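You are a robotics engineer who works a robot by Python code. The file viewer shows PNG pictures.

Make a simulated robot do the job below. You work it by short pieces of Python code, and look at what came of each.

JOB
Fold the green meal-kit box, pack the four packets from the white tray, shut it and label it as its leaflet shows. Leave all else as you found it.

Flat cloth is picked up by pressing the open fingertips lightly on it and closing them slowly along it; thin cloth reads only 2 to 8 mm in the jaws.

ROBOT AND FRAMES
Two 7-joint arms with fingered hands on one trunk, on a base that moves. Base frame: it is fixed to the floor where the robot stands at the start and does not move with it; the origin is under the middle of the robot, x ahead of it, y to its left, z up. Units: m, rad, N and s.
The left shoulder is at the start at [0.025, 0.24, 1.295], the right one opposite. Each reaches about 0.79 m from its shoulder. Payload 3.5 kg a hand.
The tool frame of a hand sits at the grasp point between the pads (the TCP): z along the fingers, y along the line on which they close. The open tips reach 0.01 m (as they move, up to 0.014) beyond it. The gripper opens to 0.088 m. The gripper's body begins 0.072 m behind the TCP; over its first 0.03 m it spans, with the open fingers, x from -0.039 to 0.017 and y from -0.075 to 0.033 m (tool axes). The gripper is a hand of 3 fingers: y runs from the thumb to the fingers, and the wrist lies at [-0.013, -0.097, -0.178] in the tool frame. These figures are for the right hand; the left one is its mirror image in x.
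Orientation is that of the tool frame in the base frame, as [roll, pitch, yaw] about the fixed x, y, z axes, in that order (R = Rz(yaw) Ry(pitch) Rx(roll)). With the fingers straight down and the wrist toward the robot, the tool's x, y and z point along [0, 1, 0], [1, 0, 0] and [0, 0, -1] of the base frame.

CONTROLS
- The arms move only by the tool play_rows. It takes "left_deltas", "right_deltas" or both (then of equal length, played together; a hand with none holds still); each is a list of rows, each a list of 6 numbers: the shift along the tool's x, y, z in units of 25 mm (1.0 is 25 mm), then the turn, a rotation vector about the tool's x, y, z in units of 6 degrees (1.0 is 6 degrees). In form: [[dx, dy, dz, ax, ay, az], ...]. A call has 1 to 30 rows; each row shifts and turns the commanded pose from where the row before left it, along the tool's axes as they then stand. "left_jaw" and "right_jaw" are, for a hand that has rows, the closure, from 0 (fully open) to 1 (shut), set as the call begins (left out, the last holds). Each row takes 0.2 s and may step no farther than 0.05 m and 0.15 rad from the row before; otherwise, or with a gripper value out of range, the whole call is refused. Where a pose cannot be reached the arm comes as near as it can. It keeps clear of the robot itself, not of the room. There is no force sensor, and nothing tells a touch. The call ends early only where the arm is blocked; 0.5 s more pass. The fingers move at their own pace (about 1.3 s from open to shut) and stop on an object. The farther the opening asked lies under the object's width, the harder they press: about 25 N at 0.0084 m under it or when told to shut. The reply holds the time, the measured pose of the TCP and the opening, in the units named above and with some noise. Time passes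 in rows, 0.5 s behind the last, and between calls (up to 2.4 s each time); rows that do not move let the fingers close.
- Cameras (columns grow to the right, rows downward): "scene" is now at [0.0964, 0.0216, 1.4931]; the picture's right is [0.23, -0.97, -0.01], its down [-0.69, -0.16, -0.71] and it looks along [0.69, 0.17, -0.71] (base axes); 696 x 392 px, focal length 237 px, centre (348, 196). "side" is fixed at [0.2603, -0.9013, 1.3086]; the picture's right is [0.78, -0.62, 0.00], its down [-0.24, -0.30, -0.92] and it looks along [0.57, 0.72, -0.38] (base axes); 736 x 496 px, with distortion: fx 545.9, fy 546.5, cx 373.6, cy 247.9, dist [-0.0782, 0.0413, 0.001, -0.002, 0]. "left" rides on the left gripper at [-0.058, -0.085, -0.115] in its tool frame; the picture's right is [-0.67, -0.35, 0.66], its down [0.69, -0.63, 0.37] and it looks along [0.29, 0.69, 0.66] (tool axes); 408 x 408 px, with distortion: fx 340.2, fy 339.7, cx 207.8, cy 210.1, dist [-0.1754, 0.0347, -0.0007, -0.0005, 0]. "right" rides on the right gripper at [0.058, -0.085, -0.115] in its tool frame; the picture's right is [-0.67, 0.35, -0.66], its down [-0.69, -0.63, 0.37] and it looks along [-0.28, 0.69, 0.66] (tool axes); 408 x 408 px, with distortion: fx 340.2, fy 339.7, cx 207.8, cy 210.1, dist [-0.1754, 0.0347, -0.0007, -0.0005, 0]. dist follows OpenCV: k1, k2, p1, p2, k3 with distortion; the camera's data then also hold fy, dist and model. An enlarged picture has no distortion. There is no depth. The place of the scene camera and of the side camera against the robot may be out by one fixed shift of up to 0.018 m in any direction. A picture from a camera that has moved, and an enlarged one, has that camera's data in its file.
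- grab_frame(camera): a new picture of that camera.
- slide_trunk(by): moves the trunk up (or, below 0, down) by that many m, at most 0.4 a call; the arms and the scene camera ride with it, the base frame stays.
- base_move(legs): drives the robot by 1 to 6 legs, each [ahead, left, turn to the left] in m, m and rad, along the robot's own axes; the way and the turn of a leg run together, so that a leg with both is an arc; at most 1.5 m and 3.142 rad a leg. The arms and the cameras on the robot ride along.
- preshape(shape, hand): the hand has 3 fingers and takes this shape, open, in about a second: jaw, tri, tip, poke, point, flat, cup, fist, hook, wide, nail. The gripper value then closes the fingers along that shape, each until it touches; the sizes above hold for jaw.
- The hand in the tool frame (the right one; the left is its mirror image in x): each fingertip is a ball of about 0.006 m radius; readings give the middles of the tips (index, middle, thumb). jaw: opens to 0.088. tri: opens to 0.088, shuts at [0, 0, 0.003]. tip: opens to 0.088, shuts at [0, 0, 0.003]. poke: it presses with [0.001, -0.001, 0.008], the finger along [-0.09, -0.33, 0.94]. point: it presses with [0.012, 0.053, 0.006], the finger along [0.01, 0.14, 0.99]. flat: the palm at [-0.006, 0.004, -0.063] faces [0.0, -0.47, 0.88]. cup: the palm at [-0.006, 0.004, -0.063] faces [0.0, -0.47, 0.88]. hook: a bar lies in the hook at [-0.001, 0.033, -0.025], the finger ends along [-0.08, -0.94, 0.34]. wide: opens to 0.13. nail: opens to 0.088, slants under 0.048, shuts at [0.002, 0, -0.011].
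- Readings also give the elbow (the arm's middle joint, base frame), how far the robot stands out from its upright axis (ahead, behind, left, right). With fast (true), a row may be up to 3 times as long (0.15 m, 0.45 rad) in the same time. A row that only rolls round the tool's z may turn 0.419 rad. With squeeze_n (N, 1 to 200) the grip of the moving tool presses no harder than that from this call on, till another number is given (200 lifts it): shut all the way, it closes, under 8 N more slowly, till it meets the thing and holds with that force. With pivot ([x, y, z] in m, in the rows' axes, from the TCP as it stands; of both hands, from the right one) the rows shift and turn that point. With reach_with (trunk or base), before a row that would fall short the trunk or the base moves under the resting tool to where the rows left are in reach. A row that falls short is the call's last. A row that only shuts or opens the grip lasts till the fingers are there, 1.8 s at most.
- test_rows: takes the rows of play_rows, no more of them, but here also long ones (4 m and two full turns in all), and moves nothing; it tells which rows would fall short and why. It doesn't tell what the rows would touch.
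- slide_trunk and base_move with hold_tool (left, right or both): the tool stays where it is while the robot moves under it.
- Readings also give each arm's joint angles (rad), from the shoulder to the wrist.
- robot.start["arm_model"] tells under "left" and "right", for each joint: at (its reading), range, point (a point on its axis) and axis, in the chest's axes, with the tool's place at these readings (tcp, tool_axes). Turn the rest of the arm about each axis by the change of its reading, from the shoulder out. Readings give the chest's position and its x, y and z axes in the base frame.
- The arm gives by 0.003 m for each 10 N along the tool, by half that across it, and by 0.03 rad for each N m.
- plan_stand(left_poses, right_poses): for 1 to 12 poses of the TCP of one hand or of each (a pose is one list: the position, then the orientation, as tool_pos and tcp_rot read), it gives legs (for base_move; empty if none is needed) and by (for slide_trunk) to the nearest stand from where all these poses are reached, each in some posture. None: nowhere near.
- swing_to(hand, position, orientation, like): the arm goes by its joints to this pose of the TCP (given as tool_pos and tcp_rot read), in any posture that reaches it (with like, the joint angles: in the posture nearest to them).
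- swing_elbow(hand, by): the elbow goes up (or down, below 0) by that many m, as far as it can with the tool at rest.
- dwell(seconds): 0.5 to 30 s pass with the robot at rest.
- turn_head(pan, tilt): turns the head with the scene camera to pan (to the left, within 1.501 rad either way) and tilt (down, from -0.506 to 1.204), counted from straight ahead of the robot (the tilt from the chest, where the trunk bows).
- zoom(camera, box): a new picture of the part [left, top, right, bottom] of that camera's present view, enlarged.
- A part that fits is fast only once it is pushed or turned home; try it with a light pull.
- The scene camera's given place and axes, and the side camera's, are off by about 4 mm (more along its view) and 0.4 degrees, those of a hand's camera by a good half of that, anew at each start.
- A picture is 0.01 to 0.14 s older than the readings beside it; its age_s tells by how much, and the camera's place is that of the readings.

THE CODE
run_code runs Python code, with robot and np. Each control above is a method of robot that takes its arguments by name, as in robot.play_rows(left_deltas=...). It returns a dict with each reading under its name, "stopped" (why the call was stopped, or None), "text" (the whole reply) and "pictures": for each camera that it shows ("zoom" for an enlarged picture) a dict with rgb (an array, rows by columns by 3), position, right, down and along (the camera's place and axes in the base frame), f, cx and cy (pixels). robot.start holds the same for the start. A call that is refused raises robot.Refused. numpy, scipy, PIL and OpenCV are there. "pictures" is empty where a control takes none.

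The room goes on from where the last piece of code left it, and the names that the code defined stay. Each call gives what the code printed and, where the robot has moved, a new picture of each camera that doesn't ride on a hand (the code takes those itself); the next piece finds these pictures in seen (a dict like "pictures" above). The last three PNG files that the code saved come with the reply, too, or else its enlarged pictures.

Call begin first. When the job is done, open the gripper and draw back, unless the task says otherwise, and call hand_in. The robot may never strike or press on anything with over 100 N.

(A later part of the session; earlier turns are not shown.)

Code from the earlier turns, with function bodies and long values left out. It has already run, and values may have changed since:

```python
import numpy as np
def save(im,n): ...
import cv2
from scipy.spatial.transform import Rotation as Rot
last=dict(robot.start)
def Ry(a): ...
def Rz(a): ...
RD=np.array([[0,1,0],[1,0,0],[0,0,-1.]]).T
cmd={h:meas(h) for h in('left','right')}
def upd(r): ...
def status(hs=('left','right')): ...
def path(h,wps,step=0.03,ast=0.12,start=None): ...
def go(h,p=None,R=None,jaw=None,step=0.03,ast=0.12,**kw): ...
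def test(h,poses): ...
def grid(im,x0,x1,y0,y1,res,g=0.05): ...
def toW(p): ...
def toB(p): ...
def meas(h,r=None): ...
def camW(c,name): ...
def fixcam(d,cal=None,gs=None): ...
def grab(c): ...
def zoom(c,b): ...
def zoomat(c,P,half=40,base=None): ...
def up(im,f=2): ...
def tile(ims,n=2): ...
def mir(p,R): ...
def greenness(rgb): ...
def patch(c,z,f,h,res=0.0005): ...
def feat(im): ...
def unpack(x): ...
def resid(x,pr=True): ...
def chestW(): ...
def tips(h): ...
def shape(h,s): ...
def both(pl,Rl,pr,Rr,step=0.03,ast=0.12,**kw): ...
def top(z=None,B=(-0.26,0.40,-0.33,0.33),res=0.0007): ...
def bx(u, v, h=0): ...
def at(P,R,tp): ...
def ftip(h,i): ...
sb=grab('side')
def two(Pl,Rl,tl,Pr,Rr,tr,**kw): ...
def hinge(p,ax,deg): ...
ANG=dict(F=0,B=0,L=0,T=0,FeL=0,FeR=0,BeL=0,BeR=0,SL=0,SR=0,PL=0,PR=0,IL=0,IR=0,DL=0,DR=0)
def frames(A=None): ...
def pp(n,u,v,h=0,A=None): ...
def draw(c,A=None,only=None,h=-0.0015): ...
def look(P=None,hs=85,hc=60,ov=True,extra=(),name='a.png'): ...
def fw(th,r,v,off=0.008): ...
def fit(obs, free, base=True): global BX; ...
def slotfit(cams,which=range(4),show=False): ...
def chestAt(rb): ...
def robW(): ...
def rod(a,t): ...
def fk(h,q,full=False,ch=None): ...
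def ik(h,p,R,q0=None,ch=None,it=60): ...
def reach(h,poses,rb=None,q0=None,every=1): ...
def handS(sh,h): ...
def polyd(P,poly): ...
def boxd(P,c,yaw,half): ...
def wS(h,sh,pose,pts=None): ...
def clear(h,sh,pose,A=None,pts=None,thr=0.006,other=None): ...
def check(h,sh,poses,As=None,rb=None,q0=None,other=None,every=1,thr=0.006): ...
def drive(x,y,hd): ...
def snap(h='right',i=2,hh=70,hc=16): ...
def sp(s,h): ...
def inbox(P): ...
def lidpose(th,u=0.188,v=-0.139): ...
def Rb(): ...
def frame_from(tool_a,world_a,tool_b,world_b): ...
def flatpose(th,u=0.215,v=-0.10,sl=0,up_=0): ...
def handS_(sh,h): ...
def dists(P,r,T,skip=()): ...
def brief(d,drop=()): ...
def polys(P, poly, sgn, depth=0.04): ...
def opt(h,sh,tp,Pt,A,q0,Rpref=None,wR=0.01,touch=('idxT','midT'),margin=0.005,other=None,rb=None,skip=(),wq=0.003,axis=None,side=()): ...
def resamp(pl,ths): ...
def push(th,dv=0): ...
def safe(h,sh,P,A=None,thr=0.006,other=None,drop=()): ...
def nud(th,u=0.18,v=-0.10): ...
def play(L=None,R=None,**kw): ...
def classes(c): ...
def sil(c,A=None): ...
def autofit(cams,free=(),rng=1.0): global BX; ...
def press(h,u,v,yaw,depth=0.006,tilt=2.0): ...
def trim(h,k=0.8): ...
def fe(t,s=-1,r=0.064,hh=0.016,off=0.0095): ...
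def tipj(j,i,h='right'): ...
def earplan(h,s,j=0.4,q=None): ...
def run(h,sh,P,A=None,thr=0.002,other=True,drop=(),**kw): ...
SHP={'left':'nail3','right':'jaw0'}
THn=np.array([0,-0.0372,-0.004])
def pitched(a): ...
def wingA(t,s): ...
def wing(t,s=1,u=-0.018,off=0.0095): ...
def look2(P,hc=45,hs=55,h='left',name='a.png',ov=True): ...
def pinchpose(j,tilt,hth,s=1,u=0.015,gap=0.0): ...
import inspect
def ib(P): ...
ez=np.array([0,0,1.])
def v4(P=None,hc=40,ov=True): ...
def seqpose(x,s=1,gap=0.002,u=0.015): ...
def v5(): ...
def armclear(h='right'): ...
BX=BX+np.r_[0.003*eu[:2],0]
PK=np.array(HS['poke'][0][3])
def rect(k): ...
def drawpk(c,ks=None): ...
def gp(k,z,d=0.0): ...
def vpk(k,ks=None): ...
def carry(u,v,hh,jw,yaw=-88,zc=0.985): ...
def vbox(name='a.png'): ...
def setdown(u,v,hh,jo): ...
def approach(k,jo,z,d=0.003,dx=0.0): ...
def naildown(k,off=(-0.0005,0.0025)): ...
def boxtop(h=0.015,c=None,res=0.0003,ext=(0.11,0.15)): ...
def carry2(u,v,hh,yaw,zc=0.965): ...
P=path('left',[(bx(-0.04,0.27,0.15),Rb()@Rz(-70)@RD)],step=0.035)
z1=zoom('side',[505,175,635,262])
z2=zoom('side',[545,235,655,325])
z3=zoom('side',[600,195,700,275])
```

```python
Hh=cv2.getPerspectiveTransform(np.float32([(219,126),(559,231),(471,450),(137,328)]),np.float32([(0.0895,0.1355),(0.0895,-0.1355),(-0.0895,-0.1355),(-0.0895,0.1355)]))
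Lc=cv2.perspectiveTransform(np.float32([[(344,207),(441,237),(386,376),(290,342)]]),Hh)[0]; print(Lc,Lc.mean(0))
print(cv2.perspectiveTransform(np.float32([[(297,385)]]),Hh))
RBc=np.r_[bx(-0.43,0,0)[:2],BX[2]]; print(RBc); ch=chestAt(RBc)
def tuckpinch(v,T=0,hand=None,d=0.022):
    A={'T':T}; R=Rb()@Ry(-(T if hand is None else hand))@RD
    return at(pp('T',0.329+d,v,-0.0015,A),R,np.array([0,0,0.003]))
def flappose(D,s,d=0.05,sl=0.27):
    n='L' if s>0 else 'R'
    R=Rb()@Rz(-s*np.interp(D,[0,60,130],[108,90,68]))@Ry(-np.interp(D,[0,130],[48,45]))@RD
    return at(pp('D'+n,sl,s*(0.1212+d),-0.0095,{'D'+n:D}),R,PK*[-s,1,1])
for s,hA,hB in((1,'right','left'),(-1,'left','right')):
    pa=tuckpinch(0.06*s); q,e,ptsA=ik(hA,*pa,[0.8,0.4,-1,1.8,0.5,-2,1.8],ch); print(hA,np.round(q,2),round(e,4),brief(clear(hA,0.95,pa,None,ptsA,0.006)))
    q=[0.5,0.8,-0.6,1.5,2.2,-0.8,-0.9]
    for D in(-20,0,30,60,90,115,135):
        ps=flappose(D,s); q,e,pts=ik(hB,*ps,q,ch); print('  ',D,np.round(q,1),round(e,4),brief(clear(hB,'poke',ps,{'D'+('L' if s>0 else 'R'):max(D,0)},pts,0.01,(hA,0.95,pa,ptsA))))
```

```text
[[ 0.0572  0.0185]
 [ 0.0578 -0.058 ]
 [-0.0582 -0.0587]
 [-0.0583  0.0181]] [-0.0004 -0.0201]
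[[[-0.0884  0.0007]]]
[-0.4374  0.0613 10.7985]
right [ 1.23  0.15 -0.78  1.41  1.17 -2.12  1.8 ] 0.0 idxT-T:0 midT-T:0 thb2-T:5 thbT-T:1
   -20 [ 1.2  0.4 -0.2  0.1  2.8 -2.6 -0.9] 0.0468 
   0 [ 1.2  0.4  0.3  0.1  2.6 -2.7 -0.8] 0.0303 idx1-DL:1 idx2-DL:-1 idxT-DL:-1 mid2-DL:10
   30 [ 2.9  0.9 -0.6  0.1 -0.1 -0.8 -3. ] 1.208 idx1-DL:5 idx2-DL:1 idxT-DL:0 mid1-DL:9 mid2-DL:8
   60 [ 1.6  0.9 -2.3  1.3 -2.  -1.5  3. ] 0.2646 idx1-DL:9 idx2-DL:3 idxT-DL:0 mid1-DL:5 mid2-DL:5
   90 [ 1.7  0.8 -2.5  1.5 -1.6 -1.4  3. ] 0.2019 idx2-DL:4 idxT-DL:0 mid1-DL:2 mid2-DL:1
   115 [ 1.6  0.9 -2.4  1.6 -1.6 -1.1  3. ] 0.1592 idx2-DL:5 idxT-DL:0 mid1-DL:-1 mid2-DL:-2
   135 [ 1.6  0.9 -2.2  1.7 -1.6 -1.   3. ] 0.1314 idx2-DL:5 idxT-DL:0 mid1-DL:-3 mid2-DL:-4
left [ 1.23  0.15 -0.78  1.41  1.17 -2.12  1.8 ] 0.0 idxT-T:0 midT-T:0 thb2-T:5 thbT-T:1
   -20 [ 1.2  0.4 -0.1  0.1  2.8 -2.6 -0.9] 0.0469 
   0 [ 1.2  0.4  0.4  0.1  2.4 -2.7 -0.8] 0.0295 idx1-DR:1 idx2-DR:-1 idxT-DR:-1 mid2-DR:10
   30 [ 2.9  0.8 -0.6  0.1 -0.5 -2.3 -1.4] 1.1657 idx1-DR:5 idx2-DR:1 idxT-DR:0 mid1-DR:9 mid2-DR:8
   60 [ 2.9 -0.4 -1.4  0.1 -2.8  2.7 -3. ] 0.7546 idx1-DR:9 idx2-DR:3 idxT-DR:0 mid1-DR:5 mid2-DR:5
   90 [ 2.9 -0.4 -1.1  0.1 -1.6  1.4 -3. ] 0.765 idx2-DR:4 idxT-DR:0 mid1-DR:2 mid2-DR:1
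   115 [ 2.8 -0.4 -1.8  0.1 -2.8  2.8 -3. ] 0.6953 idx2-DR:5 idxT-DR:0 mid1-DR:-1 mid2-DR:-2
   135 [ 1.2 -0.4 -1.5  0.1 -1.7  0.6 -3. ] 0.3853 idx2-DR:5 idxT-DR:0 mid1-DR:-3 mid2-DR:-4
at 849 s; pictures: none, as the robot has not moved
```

```python
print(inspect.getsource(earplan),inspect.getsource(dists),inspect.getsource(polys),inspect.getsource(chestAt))
print(np.round(chestW()[0],3) if isinstance(chestW(),tuple) else chestW())
RBc=np.r_[bx(-0.395,0,0)[:2],BX[2]]; print(RBc); ch=chestAt(RBc)
def flappt(D,s,d=0.052,sl=0.272,off=0.0095):
    n='L' if s>0 else 'R'; return pp('D'+n,sl,s*(0.1212+d),-off,{'D'+n:D})
s,hA,hB=1,'right','left'
pa=tuckpinch(0.06*s); q,e,ptsA=ik(hA,*pa,[0.8,0.4,-1,1.8,0.5,-2,1.8],ch); print(np.round(q,2),e)
for sh,tp,touch,pre in(('poke',PK*[-s,1,1],('idxT',),('idx',)),):
    q=[0.9,0.8,-0.6,1.3,2.0,-1.4,-0.5]; pl=[]
    for D in(0,30,60,90,115,135):
        Rp=Rb()@Rz(-s*np.interp(D,[0,130],[85,65]))@Ry(-np.interp(D,[0,130],[25,30]))@RD
        q,ps,pts,e=opt(hB,sh,tp,flappt(D,s),{'DL':D},q,Rpref=Rp,wR=0.01,touch=touch,margin=0.006,other=(hA,0.95,pa,ptsA),rb=RBc,side=[('DL',-1,pre)])
        pl.append((D,q,ps))
        print('  ',D,np.round(q,1),round(e,4),np.round(Rot.from_matrix(Rb().T@ps[1]@RD.T).as_euler('xyz',degrees=True)),brief(clear(hB,sh,ps,{'DL':D},pts,0.008,(hA,0.95,pa,ptsA))))
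```

```text
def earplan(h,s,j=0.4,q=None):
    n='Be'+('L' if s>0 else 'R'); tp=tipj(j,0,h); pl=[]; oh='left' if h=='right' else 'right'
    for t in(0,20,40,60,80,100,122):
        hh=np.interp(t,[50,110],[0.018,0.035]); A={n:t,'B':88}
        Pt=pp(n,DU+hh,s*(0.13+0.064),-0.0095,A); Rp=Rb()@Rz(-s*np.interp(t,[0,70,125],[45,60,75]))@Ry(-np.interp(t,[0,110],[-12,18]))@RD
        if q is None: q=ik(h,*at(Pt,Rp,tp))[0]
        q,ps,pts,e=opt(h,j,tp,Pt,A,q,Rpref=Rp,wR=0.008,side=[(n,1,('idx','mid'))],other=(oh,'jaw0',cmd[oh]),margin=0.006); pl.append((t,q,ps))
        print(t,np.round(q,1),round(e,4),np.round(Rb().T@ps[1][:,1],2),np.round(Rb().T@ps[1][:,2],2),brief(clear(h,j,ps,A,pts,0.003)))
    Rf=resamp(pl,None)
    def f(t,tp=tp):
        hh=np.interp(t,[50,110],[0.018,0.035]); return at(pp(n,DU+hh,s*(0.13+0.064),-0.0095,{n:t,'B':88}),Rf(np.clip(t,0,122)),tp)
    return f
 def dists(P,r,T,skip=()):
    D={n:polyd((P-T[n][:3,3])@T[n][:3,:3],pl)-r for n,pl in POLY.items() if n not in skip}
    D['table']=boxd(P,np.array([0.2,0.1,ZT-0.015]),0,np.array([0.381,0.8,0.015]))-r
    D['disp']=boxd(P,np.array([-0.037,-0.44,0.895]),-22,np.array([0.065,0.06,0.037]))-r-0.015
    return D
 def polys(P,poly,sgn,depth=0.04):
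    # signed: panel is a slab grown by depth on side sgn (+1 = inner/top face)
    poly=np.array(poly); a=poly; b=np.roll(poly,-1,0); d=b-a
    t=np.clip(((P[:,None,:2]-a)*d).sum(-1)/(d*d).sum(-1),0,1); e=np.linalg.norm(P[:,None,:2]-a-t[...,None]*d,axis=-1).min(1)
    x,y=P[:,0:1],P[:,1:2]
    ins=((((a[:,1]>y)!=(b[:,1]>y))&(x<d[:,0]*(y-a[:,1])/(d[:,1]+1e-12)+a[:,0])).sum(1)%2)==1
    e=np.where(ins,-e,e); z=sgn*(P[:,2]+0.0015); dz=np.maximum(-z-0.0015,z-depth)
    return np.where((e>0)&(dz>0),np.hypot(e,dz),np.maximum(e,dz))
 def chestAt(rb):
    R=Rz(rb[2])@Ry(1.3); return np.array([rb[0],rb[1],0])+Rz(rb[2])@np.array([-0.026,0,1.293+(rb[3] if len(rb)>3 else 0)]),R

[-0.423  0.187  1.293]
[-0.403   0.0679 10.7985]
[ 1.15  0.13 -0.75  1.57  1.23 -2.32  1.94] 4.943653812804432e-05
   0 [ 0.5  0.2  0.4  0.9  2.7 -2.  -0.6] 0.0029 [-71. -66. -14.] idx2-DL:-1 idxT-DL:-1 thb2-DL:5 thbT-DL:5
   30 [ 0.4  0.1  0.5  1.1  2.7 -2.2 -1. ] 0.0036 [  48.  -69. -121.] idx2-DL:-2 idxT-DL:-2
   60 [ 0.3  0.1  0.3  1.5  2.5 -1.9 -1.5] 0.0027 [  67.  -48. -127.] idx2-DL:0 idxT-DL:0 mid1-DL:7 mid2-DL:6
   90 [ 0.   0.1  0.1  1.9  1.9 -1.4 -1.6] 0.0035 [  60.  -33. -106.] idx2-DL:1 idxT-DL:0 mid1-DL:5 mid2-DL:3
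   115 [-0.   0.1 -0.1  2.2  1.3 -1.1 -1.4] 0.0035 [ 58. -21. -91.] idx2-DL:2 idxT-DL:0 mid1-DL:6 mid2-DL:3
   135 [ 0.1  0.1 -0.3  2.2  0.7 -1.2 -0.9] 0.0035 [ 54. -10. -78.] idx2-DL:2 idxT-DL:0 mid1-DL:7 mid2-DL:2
at 849 s; pictures: none, as the robot has not moved
```

```python
def flapplan(s,rb,pa,ptsA,q=None,verbose=True):
    hB='left' if s>0 else 'right'; hA='right' if s>0 else 'left'; n='DL' if s>0 else 'DR'; ch=chestAt(rb); pl=[]
    for D in(0,20,45,70,95,115,135):
        Rp=Rb()@Ry(-np.interp(D,[0,135],[62,45]))@Rz(-s*np.interp(D,[0,135],[85,80]))@Ry(-np.interp(D,[0,135],[36,28]))@RD
        Pt=flappt(D,s,d=np.interp(D,[0,45],[0.057,0.052]))
        if q is None: q=ik(hB,*at(Pt,Rp,THn),[0.5,0.6,-0.6,1.7,2.4,-0.9,-1.6],ch)[0]
        q,ps,pts,e=opt(hB,'nail3',THn,Pt,{n:D},q,Rpref=Rp,wR=0.015,touch=('thbT',),margin=0.007,other=(hA,0.95,pa,ptsA),rb=rb,side=[(n,-1,())])
        pl.append((D,q,ps))
        if verbose: print('  ',D,np.round(q,1),round(e,4),np.round(Rb().T@ps[1][:,1],2),np.round(Rb().T@ps[1][:,2],2),round(np.degrees(Rot.from_matrix(ps[1]@Rp.T).magnitude())),brief(clear(hB,'nail3',ps,{n:D},pts,0.008,(hA,0.95,pa,ptsA))))
    return pl
for dist in(0.40,0.43):
    RBc=np.r_[bx(-dist,0,0)[:2],BX[2]]; ch=chestAt(RBc)
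    q,e,ptsA=ik('right',*pa,[0.8,0.4,-1,1.8,0.5,-2,1.8],ch); print(np.round(q,2),e)
    pl=flapplan(1,RBc,pa,ptsA)
```

```text
[ 1.16  0.13 -0.76  1.55  1.22 -2.29  1.92] 4.80649763179673e-05
   0 [ 0.3  0.7 -0.3  1.6  2.4 -1.1 -2.1] 0.0 [-0.49 -0.8   0.34] [ 0.74 -0.59 -0.33] 0 thb2-DL:5 thbT-DL:0
   20 [ 0.3  0.6 -0.2  1.7  2.3 -1.1 -2. ] 0.0 [-0.46 -0.81  0.37] [ 0.73 -0.58 -0.36] 1 thb2-DL:6 thbT-DL:0
   45 [ 0.2  0.6 -0.2  1.8  2.2 -1.  -1.9] 0.0 [-0.42 -0.82  0.39] [ 0.73 -0.56 -0.39] 1 thbT-DL:0
   70 [ 0.2  0.6 -0.2  1.9  2.  -1.  -1.7] 0.0 [-0.37 -0.83  0.42] [ 0.72 -0.54 -0.44] 1 thbT-DL:0
   95 [ 0.2  0.5 -0.3  2.   1.9 -1.  -1.6] 0.0 [-0.32 -0.84  0.43] [ 0.71 -0.52 -0.48] 1 thbT-DL:0
   115 [ 0.2  0.5 -0.3  2.   1.8 -1.  -1.4] 0.0 [-0.28 -0.85  0.44] [ 0.69 -0.5  -0.52] 1 thbT-DL:0
   135 [ 0.3  0.5 -0.3  2.   1.6 -0.9 -1.3] 0.0 [-0.24 -0.86  0.45] [ 0.68 -0.48 -0.56] 1 thbT-DL:0
[ 1.23  0.15 -0.78  1.41  1.17 -2.12  1.8 ] 4.390994466420694e-05
   0 [ 0.4  0.6 -0.3  1.5  2.4 -1.1 -2.2] 0.0 [-0.49 -0.8   0.34] [ 0.74 -0.59 -0.33] 0 thb2-DL:5 thbT-DL:0
   20 [ 0.3  0.6 -0.3  1.6  2.4 -1.1 -2. ] 0.0 [-0.46 -0.81  0.37] [ 0.73 -0.58 -0.36] 1 thb2-DL:6 thbT-DL:0
   45 [ 0.3  0.6 -0.2  1.7  2.2 -1.1 -1.9] 0.0 [-0.42 -0.82  0.39] [ 0.73 -0.56 -0.4 ] 1 thbT-DL:0
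   70 [ 0.3  0.6 -0.3  1.8  2.1 -1.  -1.8] 0.0 [-0.37 -0.83  0.42] [ 0.72 -0.54 -0.44] 1 thbT-DL:0
   95 [ 0.3  0.5 -0.3  1.9  1.9 -1.  -1.6] 0.0 [-0.32 -0.84  0.43] [ 0.71 -0.52 -0.48] 1 thbT-DL:0
   115 [ 0.3  0.5 -0.3  1.9  1.8 -0.9 -1.5] 0.0 [-0.28 -0.85  0.44] [ 0.69 -0.5  -0.52] 1 thbT-DL:0
   135 [ 0.3  0.5 -0.3  1.8  1.7 -0.9 -1.4] 0.0 [-0.24 -0.86  0.45] [ 0.68 -0.48 -0.56] 1 thbT-DL:0
at 849 s; pictures: none, as the robot has not moved
```

```python
RBc=np.r_[bx(-0.42,0,0)[:2],BX[2]]
drive(*RBc)
a=zoomat('side',bx(0.03,0,0.14),125,sb); b=zoomat('scene',bx(0.03,0,0.12),95)
autofit([a,b],free=('B','L','T','DL','DR'),rng=0.5)
save(tile([draw(a),draw(b)]),'a.png'); status()
```

```text
robot [-0.4312  0.065  10.572 ]
BX [-0.0152  0.1416 11.1299] {'B': 88.5, 'L': -0.2, 'T': 1.2, 'DL': -0.9, 'DR': 5.0} 4736
left p [-0.1643  0.3153  1.0106] err mm [0. 0. 0.] rot err deg [0. 0. 0.] w 0.0486 q [0.433, 1.347, -0.752, 2.375, 1.459, -0.956, 0.218]
right p [-0.0079 -0.191   1.0197] err mm [0. 0. 0.] rot err deg [0. 0. 0.] w 0.0876 q [0.414, 1.382, -0.553, 1.803, 2.386, -1.382, -0.848]
at 852 s; pictures: scene, side, a.png
```

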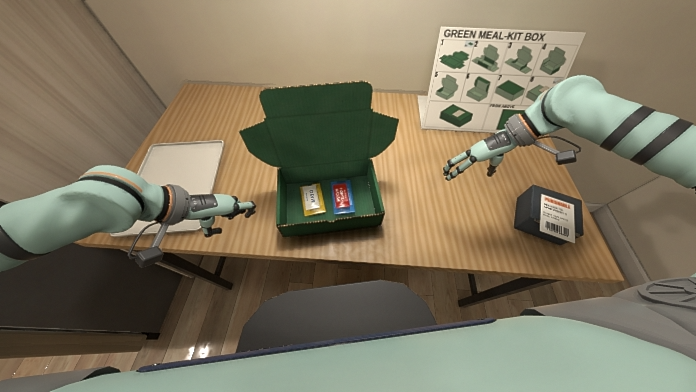

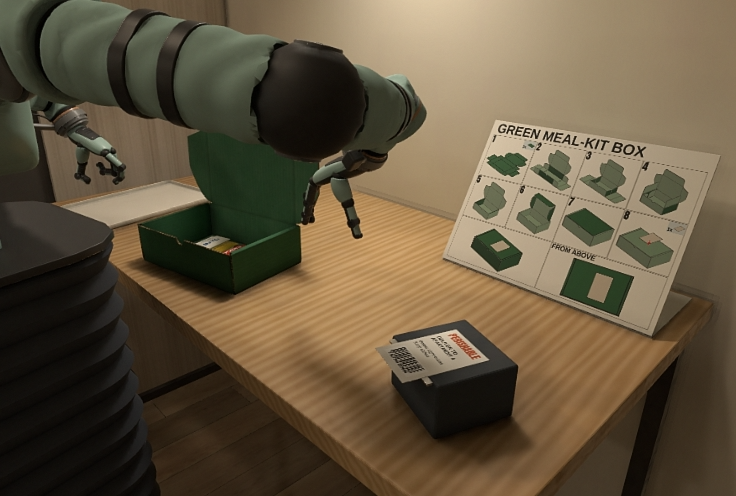

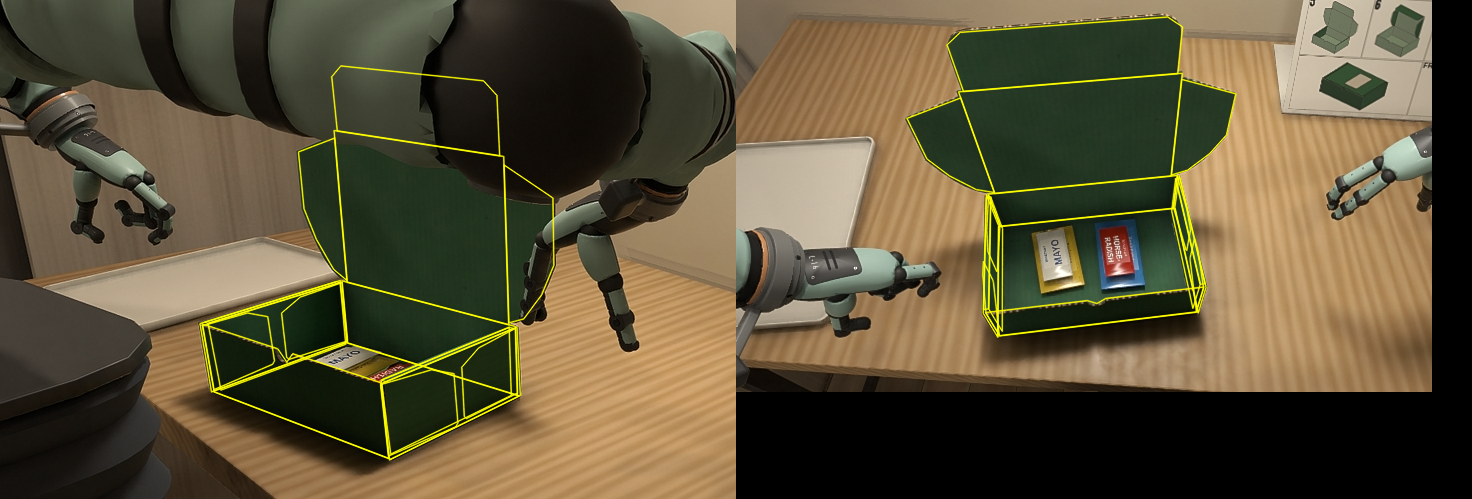

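```python
ANG.update(L=0,T=0,DL=0,DR=0)
eu=Rb()@np.array([1,0,0.]); ev=Rb()@np.array([0,1,0.])
def fpose(D,s,off=0.0095,dd=0.0):
    Dm=max(D,0)
    Rp=Rb()@Ry(-np.interp(D,[0,135],[62,45]))@Rz(-s*np.interp(D,[0,135],[85,80]))@Ry(-np.interp(D,[0,135],[36,28]))@RD
    return at(flappt(Dm,s,d=np.interp(D,[0,45],[0.056,0.052])+dd,off=off),Rp,THn)
pa=tuckpinch(0.06)
PR=path('right',[(bx(0.0,-0.22,0.30),Rb()@Rz(50)@RD),(bx(0.05,-0.05,0.35),Rb()@Rz(10)@RD),(pa[0]+0.075*ez,pa[1])],step=0.035)
run('right','jaw0',PR,thr=0.008,rj=0.5); SHP['right']=0.5
f0=fpose(0,1,off=0.014,dd=0.04)
PL=path('left',[(bx(-0.02,0.26,0.18),f0[1]),f0],step=0.03)
run('left','nail3',PL,thr=0.008,lj=0.3)
upd(robot.dwell(seconds=0.7)); print(ib(tips('left')),ib(tips('right')))
def vlid(h='left',P=None,ov=True):
    P=bx(0.06,0,0.19) if P is None else P
    a=zoomat('side',P,85,sb); b=zoomat('scene',P,75); g=grab(h)
    save(tile([draw(a) if ov else a['rgb'],b['rgb'],up(g['rgb'],1.2),draw(b)]),'a.png'); return a,b,g
_=vlid()
```

```text
right p [0.0654 0.2182 1.201 ] err mm [ 0.6 -0.3 -1.4] rot err deg [ 0.1 -0.1 -0. ] w 0.0438 q [1.712, 0.44, -1.232, 1.475, 1.655, -1.826, 1.955]
left p [0.0369 0.3397 1.0538] err mm [ 0.8 -0.4 -2.6] rot err deg [ 0.   0.1 -0. ] w 0.0619 q [0.353, 0.641, -0.185, 1.51, 2.443, -1.244, -2.096]
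[[0.069  0.1566 0.2071]
 [0.0646 0.2106 0.2117]
 [0.1052 0.2168 0.1806]] [[0.1217 0.066  0.3371]
 [0.1218 0.0517 0.3381]
 [0.0664 0.0613 0.3374]]
at 861 s; pictures: scene, side, a.png
```

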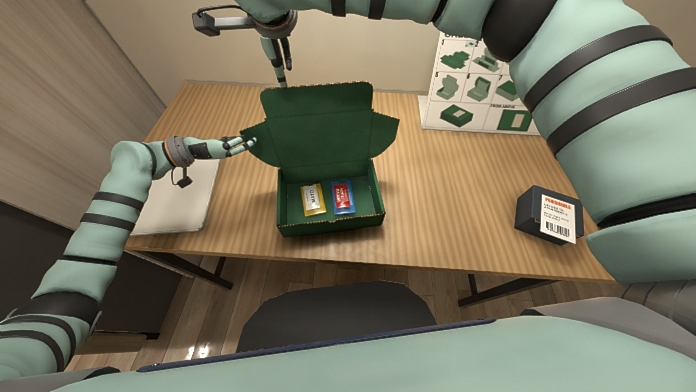

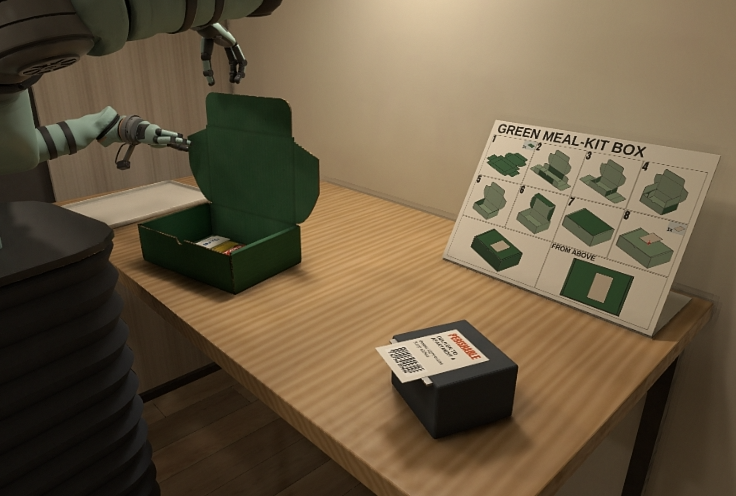

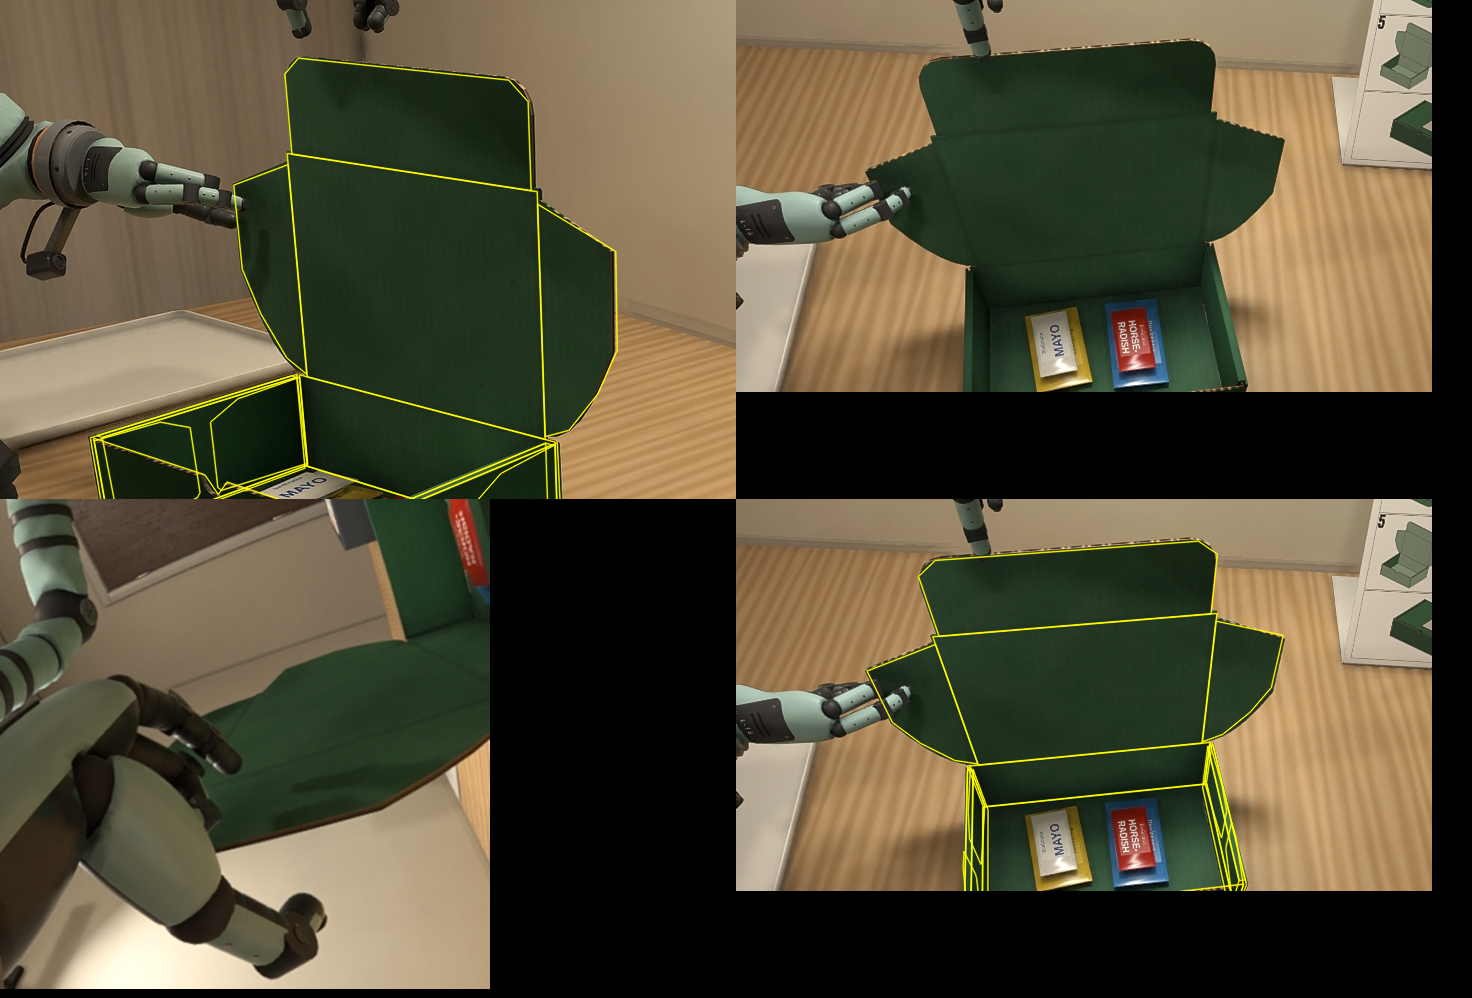

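```python
go('right',*pa,step=0.012,quiet=True); print(ib(tips('right')))
go('right',jaw=0.82,quiet=True,squeeze_n=20); upd(robot.dwell(seconds=0.5)); go('right',jaw=1.0,quiet=True); upd(robot.dwell(seconds=0.8)); SHP['right']=0.97
print(last['right_width'],ib(tips('right')))
go('left',*fpose(0,1,off=0.014),step=0.008,quiet=True)
play(L=[fpose(D,1) for D in np.arange(0,46,5)]); print(ib(tips('left')))
ANG['DL']=45
_=vlid()
```

```text
[[0.1224 0.0619 0.2633]
 [0.1225 0.0476 0.2642]
 [0.0671 0.0572 0.2634]]
0.0 [[0.0976 0.0595 0.2627]
 [0.0987 0.0477 0.2633]
 [0.0885 0.0553 0.2637]]
left p [0.0062 0.2793 1.0581] err mm [-0.6  0.2 -0.8] rot err deg [ 0.2 -0.3  0.2] w 0.062 q [0.262, 0.661, -0.29, 1.81, 2.176, -0.941, -1.897]
[[0.0305 0.1019 0.2132]
 [0.0235 0.1557 0.2185]
 [0.0597 0.1636 0.1823]]
at 872 s; pictures: scene, side, a.png
```

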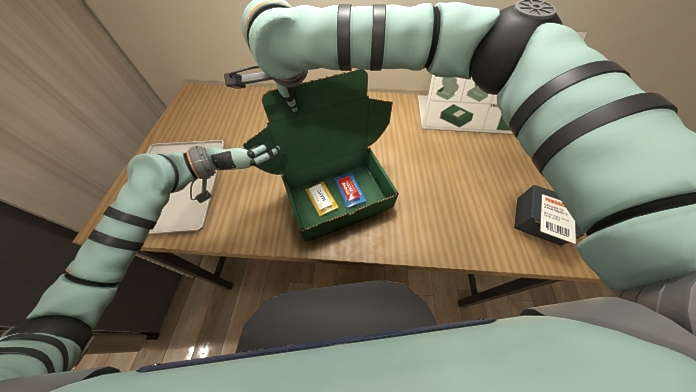

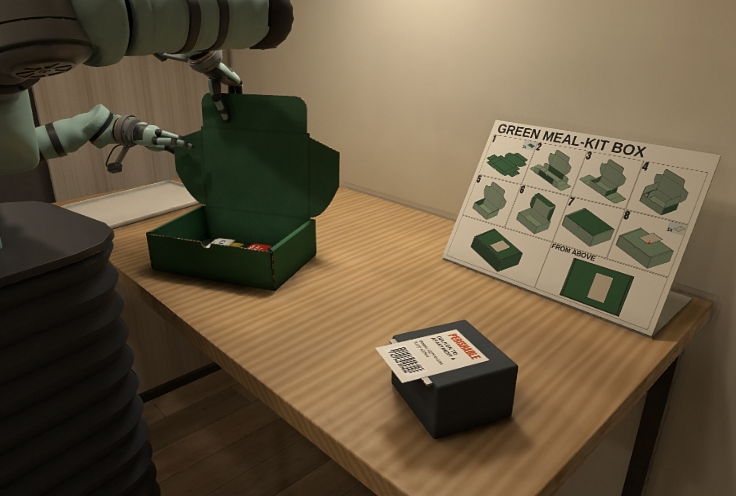

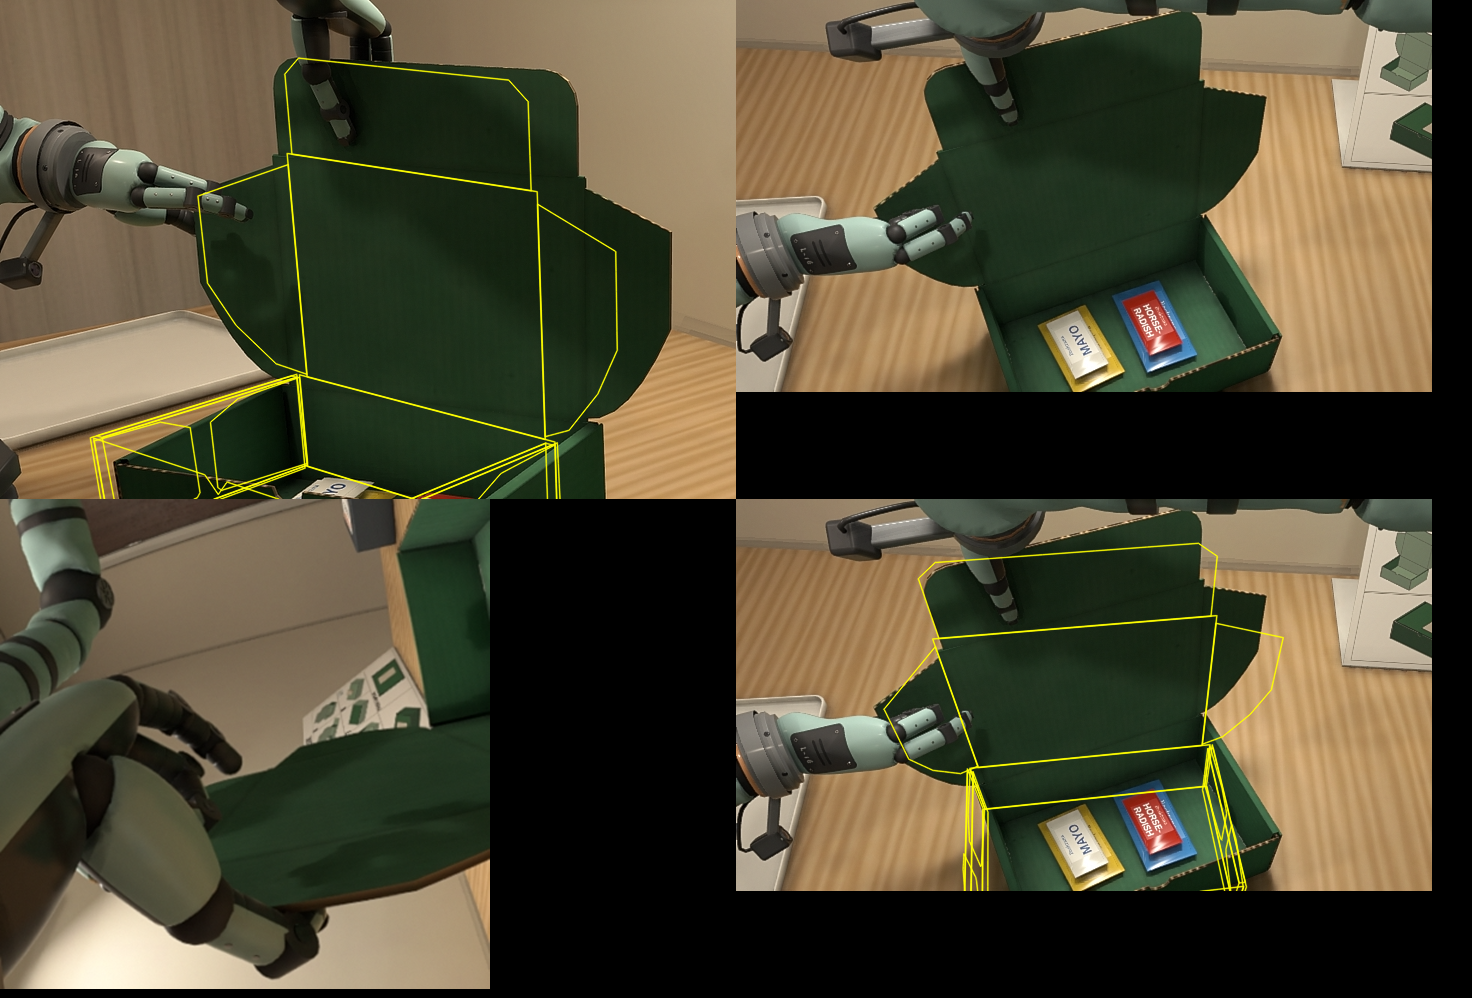

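```python
ANG['DL']=5
play(L=[fpose(D,1,off=0.012) for D in np.arange(40,-1,-8)],quiet=True)
print(ib(tips('left')))
f1=fpose(0,1,off=0.012)
go('left',f1[0]+0.0185*eu,step=0.004,quiet=True); print(ib(tips('left')))
go('left',f1[0]+0.004*eu,step=0.005,quiet=True)
go('right',jaw=0.6,quiet=True); upd(robot.dwell(seconds=0.8))
a=zoomat('side',bx(0.03,0,0.14),125,sb); b=zoomat('scene',bx(0.03,0,0.12),95)
autofit([a,b],free=('L','T','DL'),rng=0.7)
save(tile([draw(a),draw(b)]),'a.png')
```

```text
[[0.065  0.1148 0.2095]
 [0.0625 0.1697 0.2131]
 [0.1008 0.173  0.1825]]
[[0.0847 0.1136 0.2088]
 [0.081  0.1674 0.2127]
 [0.1205 0.1717 0.1818]]
BX [-0.0136  0.1418 10.5633] {'L': 0.5, 'T': 1.0, 'DL': 4.7} 5009
at 878 s; pictures: scene, side, a.png
```

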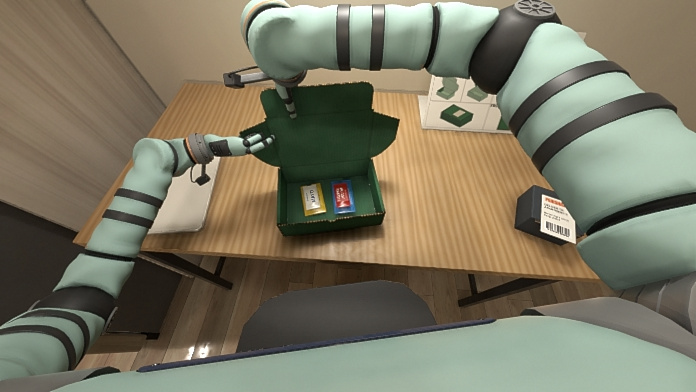

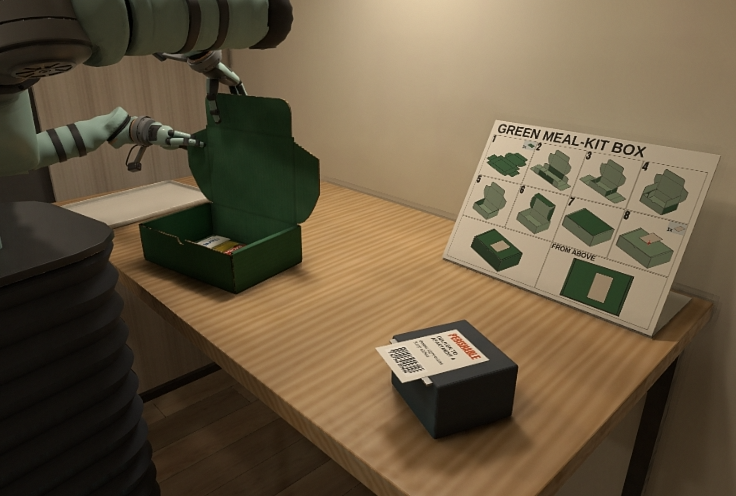

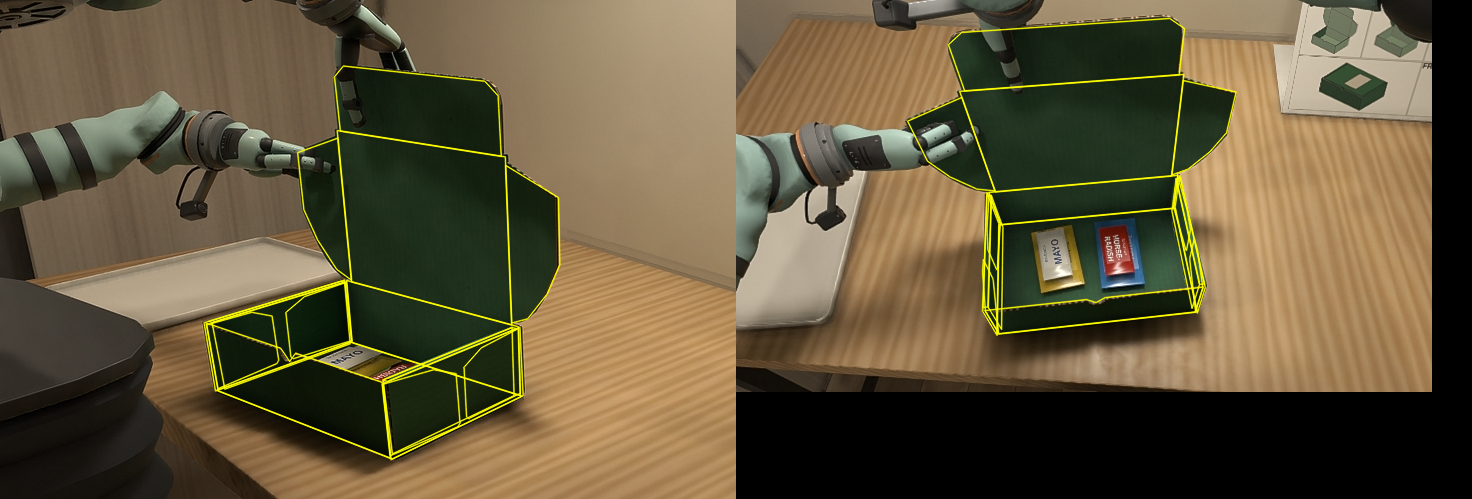

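```python
ANG.update(L=0,T=0,DL=4)
eu=Rb()@np.array([1,0,0.]); ev=Rb()@np.array([0,1,0.])
save(boxtop(0.012),'a.png')
def fpose(D,s,off=0.0095,dd=0.0,sl=0.219,L=0):
    n='L' if s>0 else 'R'; Dm=max(D,0)
    Rp=Rb()@Ry(-np.interp(D,[0,135],[58,38]))@Rz(-s*np.interp(D,[0,135],[85,82]))@Ry(-np.interp(D,[0,135],[36,28]))@RD
    return at(pp('D'+n,sl,s*(0.1212+np.interp(D,[0,45],[0.047,0.045])+dd),-off,{'D'+n:Dm,'L':L}),Rp,THn)
pr_=(bx(-0.005,-0.046,0.0035),Rb()@Rz(88)@Ry(-2)@RD); q,e,ptsA=ik('right',*pr_,[0.6,0.6,-0.8,1.6,1.6,-1.2,-0.3]); print(np.round(q,1),e,brief(clear('right','jaw0',pr_,None,ptsA,0.015)))
q=None
for D in(0,30,60,90,115,135):
    ps=fpose(D,1); q,e,pts=ik('left',*ps,q); print(D,np.round(q,1),round(e,4),brief(clear('left','nail3',ps,{'DL':D},pts,0.012,('right','jaw0',pr_,ptsA))))
```

```text
[ 0.6  0.5 -0.8  1.4  1.6 -1.2 -0.6] 3.059006283136829e-05 idx2-0:9 idxT-0:-3 mid2-0:7 midT-0:-4 thb2-0:8 thbT-0:-6 ring-SR:13 ring-PR:11 ring-IR:11 idx2-table:12 idxT-table:0 mid2-table:10 midT-table:-1 thb2-table:11 thbT-table:-3
0 [ 0.4  0.5 -0.3  1.4  2.4 -1.2 -2.1] 0.0 thb2-DL:0 thbT-DL:0
30 [ 0.3  0.6 -0.3  1.6  2.3 -1.1 -2. ] 0.0 thb1-DL:8 thb2-DL:4 thbT-DL:0
60 [ 0.3  0.6 -0.3  1.7  2.1 -1.  -1.8] 0.0 midT-DL:8 thb2-DL:11 thbT-DL:0
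90 [ 0.3  0.6 -0.4  1.8  2.  -0.9 -1.7] 0.0 mid2-DL:7 midT-DL:1 thbT-DL:0
115 [ 0.3  0.6 -0.4  1.8  1.9 -0.9 -1.5] 0.0 mid2-DL:1 midT-DL:-1 thbT-DL:0
135 [ 0.4  0.5 -0.5  1.7  1.8 -0.9 -1.4] 0.0 mid2-DL:0 midT-DL:0 thbT-DL:0
at 878 s; pictures: a.png
```

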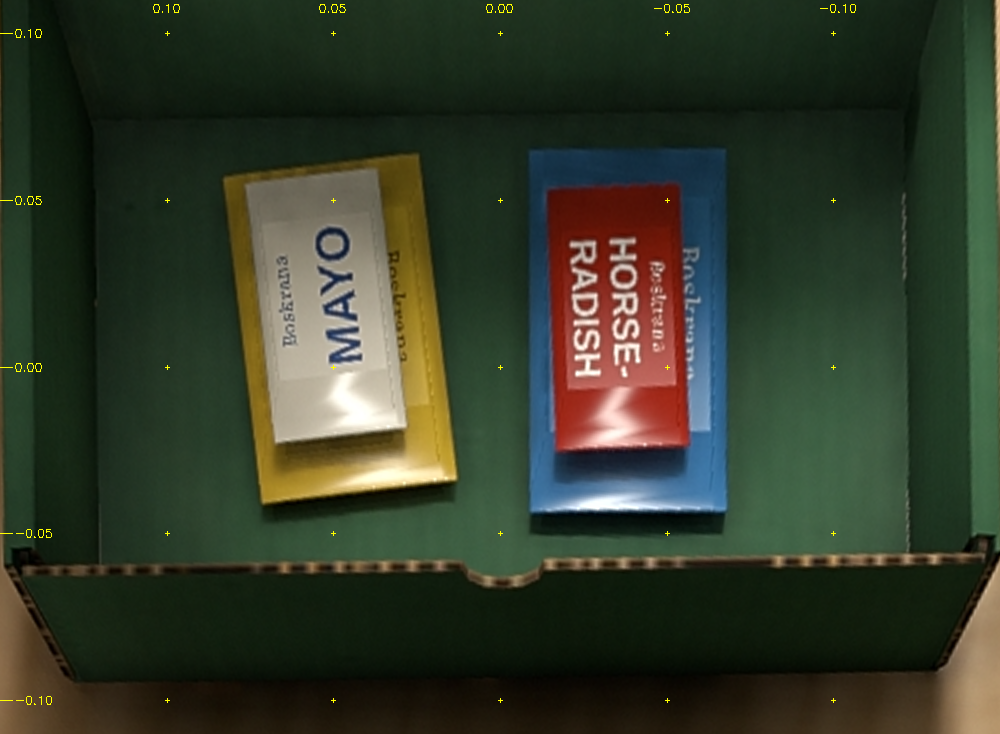

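```python
def fpose(D,s,off=0.0095,dd=0.0,sl=0.219,L=0):
    n='L' if s>0 else 'R'; Dm=max(D,0)
    Rp=Rb()@Ry(-np.interp(D,[0,135],[58,55]))@Rz(-s*np.interp(D,[0,135],[85,85]))@Ry(-np.interp(D,[0,90,135],[36,44,46]))@RD
    return at(pp('D'+n,sl,s*(0.1212+np.interp(D,[0,45],[0.047,0.045])+dd),-off,{'D'+n:Dm,'L':L}),Rp,THn)
q=None
for D in(0,60,90,115,135):
    ps=fpose(D,1); q,e,pts=ik('left',*ps,q); print(D,np.round(q,1),round(e,4),brief(clear('left','nail3',ps,{'DL':D},pts,0.012,('right','jaw0',pr_,ptsA))))
go('right',cmd['right'][0]+0.075*ez,step=0.02,quiet=True)
PR=path('right',[(bx(0.0,0.0,0.33),Rb()@Rz(30)@RD),(bx(-0.01,-0.049,0.16),Rb()@Rz(88)@Ry(-2)@RD)],step=0.03)
run('right','jaw0',PR,thr=0.008,rj=0.0); SHP['right']='jaw0'
go('right',bx(-0.005,-0.049,0.045),step=0.02,quiet=True); print(ib(tips('right')))
go('left',*fpose(0,1,off=0.013,dd=0.004,sl=0.25),step=0.008,quiet=True); go('left',*fpose(0,1,off=0.013),step=0.008,quiet=True); print(ib(tips('left')))
_=vlid(P=bx(0.03,0,0.12))
```

```text
0 [ 0.4  0.5 -0.3  1.4  2.4 -1.2 -2.1] 0.0 thb2-DL:0 thbT-DL:0
60 [ 0.3  0.5 -0.3  1.6  2.4 -1.2 -2.1] 0.0 midT-DL:10 thbT-DL:0
90 [ 0.3  0.5 -0.3  1.6  2.4 -1.2 -2.1] 0.0 mid2-DL:5 midT-DL:5 thbT-DL:0
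115 [ 0.3  0.5 -0.3  1.6  2.4 -1.2 -2.1] 0.0 mid2-DL:9 midT-DL:9 thbT-DL:0
135 [ 0.3  0.5 -0.4  1.5  2.4 -1.2 -2.1] 0.0 thb2-DL:10 thbT-DL:0
right p [-0.0147  0.0893  1.0218] err mm [-0.2 -2.5  0.3] rot err deg [ 0.2 -0.1 -0.1] w 0.0821 q [0.929, 0.791, -0.962, 1.808, 1.85, -1.223, -0.194]
[[-0.0086 -0.0022  0.0445]
 [ 0.0054 -0.0035  0.0442]
 [-0.0077 -0.1017  0.0429]]
[[0.0676 0.1066 0.1603]
 [0.0654 0.1611 0.1654]
 [0.1009 0.1677 0.131 ]]
at 887 s; pictures: scene, side, a.png
```

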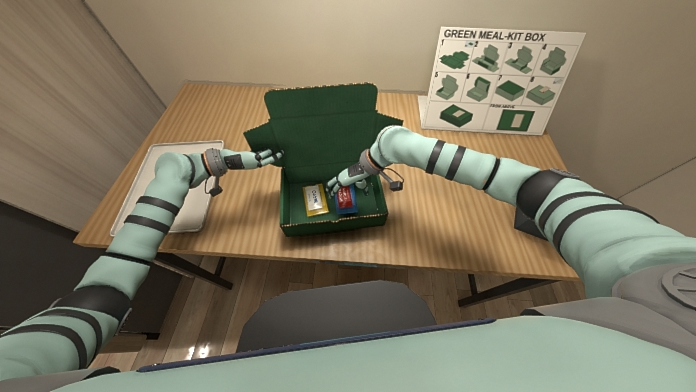

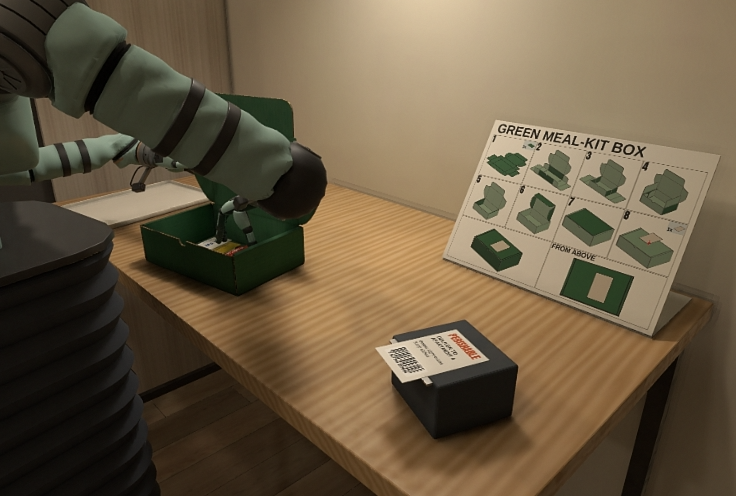

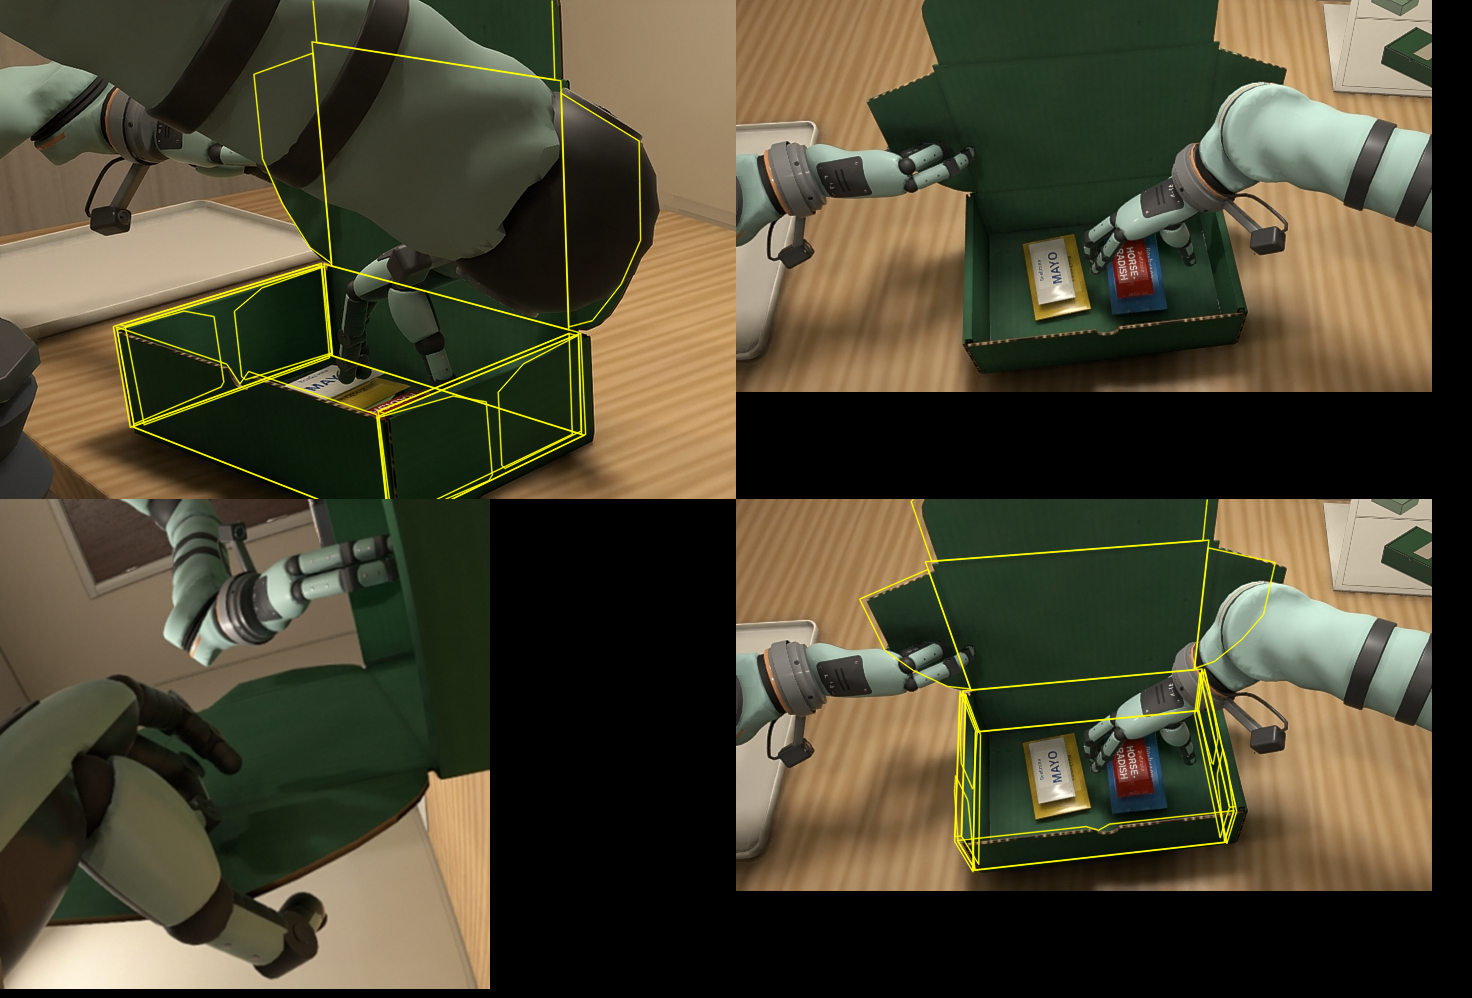

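```python
a=zoomat('side',bx(0.03,0,0.14),125,sb); b=zoomat('scene',bx(0.03,0,0.12),95)
autofit([a,b],free=(),rng=0.7)
eu=Rb()@np.array([1,0,0.]); ev=Rb()@np.array([0,1,0.])
def fpose(D,s,off=0.0095,dd=0.0,sl=0.227,L=0):
    n='L' if s>0 else 'R'; Dm=max(D,0)
    Rp=Rb()@Ry(-np.interp(D,[0,135],[74,60]))@Rz(-s*np.interp(D,[0,135],[88,85]))@Ry(-np.interp(D,[0,90,135],[38,44,46]))@RD
    return at(pp('D'+n,sl,s*(0.1212+np.interp(D,[0,45],[0.052,0.049])+dd),-off,{'D'+n:Dm,'L':L}),Rp,THn)
q=None
for D in(0,30,60,90,115,135):
    ps=fpose(D,1); q,e,pts=ik('left',*ps,q); print(D,np.round(q,1),round(e,4),brief(clear('left','nail3',ps,{'DL':D},pts,0.012,('right','jaw0',pr_,ptsA))))
save(tile([boxtop(0.012)[::2,::2],draw(b),draw(grab('left'))]),'a.png'); print(ib(tips('right')))
```

```text
BX [-0.0169  0.132  10.3651] {} 5368
0 [ 0.3  0.5 -0.2  1.4  2.4 -1.3 -2.4] 0.0 thb2-DL:2 thbT-DL:0
30 [ 0.3  0.5 -0.3  1.5  2.4 -1.3 -2.4] 0.0 thb2-DL:7 thbT-DL:0
60 [ 0.2  0.5 -0.3  1.6  2.4 -1.2 -2.3] 0.0 thbT-DL:0
90 [ 0.2  0.5 -0.3  1.6  2.4 -1.2 -2.2] 0.0 thbT-DL:0
115 [ 0.3  0.5 -0.3  1.6  2.4 -1.2 -2.2] 0.0 thbT-DL:0
135 [ 0.3  0.4 -0.4  1.6  2.4 -1.2 -2.2] 0.0 thb2-DL:10 thbT-DL:0
[[-0.0039  0.0058  0.0444]
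 [ 0.0101  0.0045  0.0441]
 [-0.0029 -0.0937  0.0428]]
at 887 s; pictures: a.png
```

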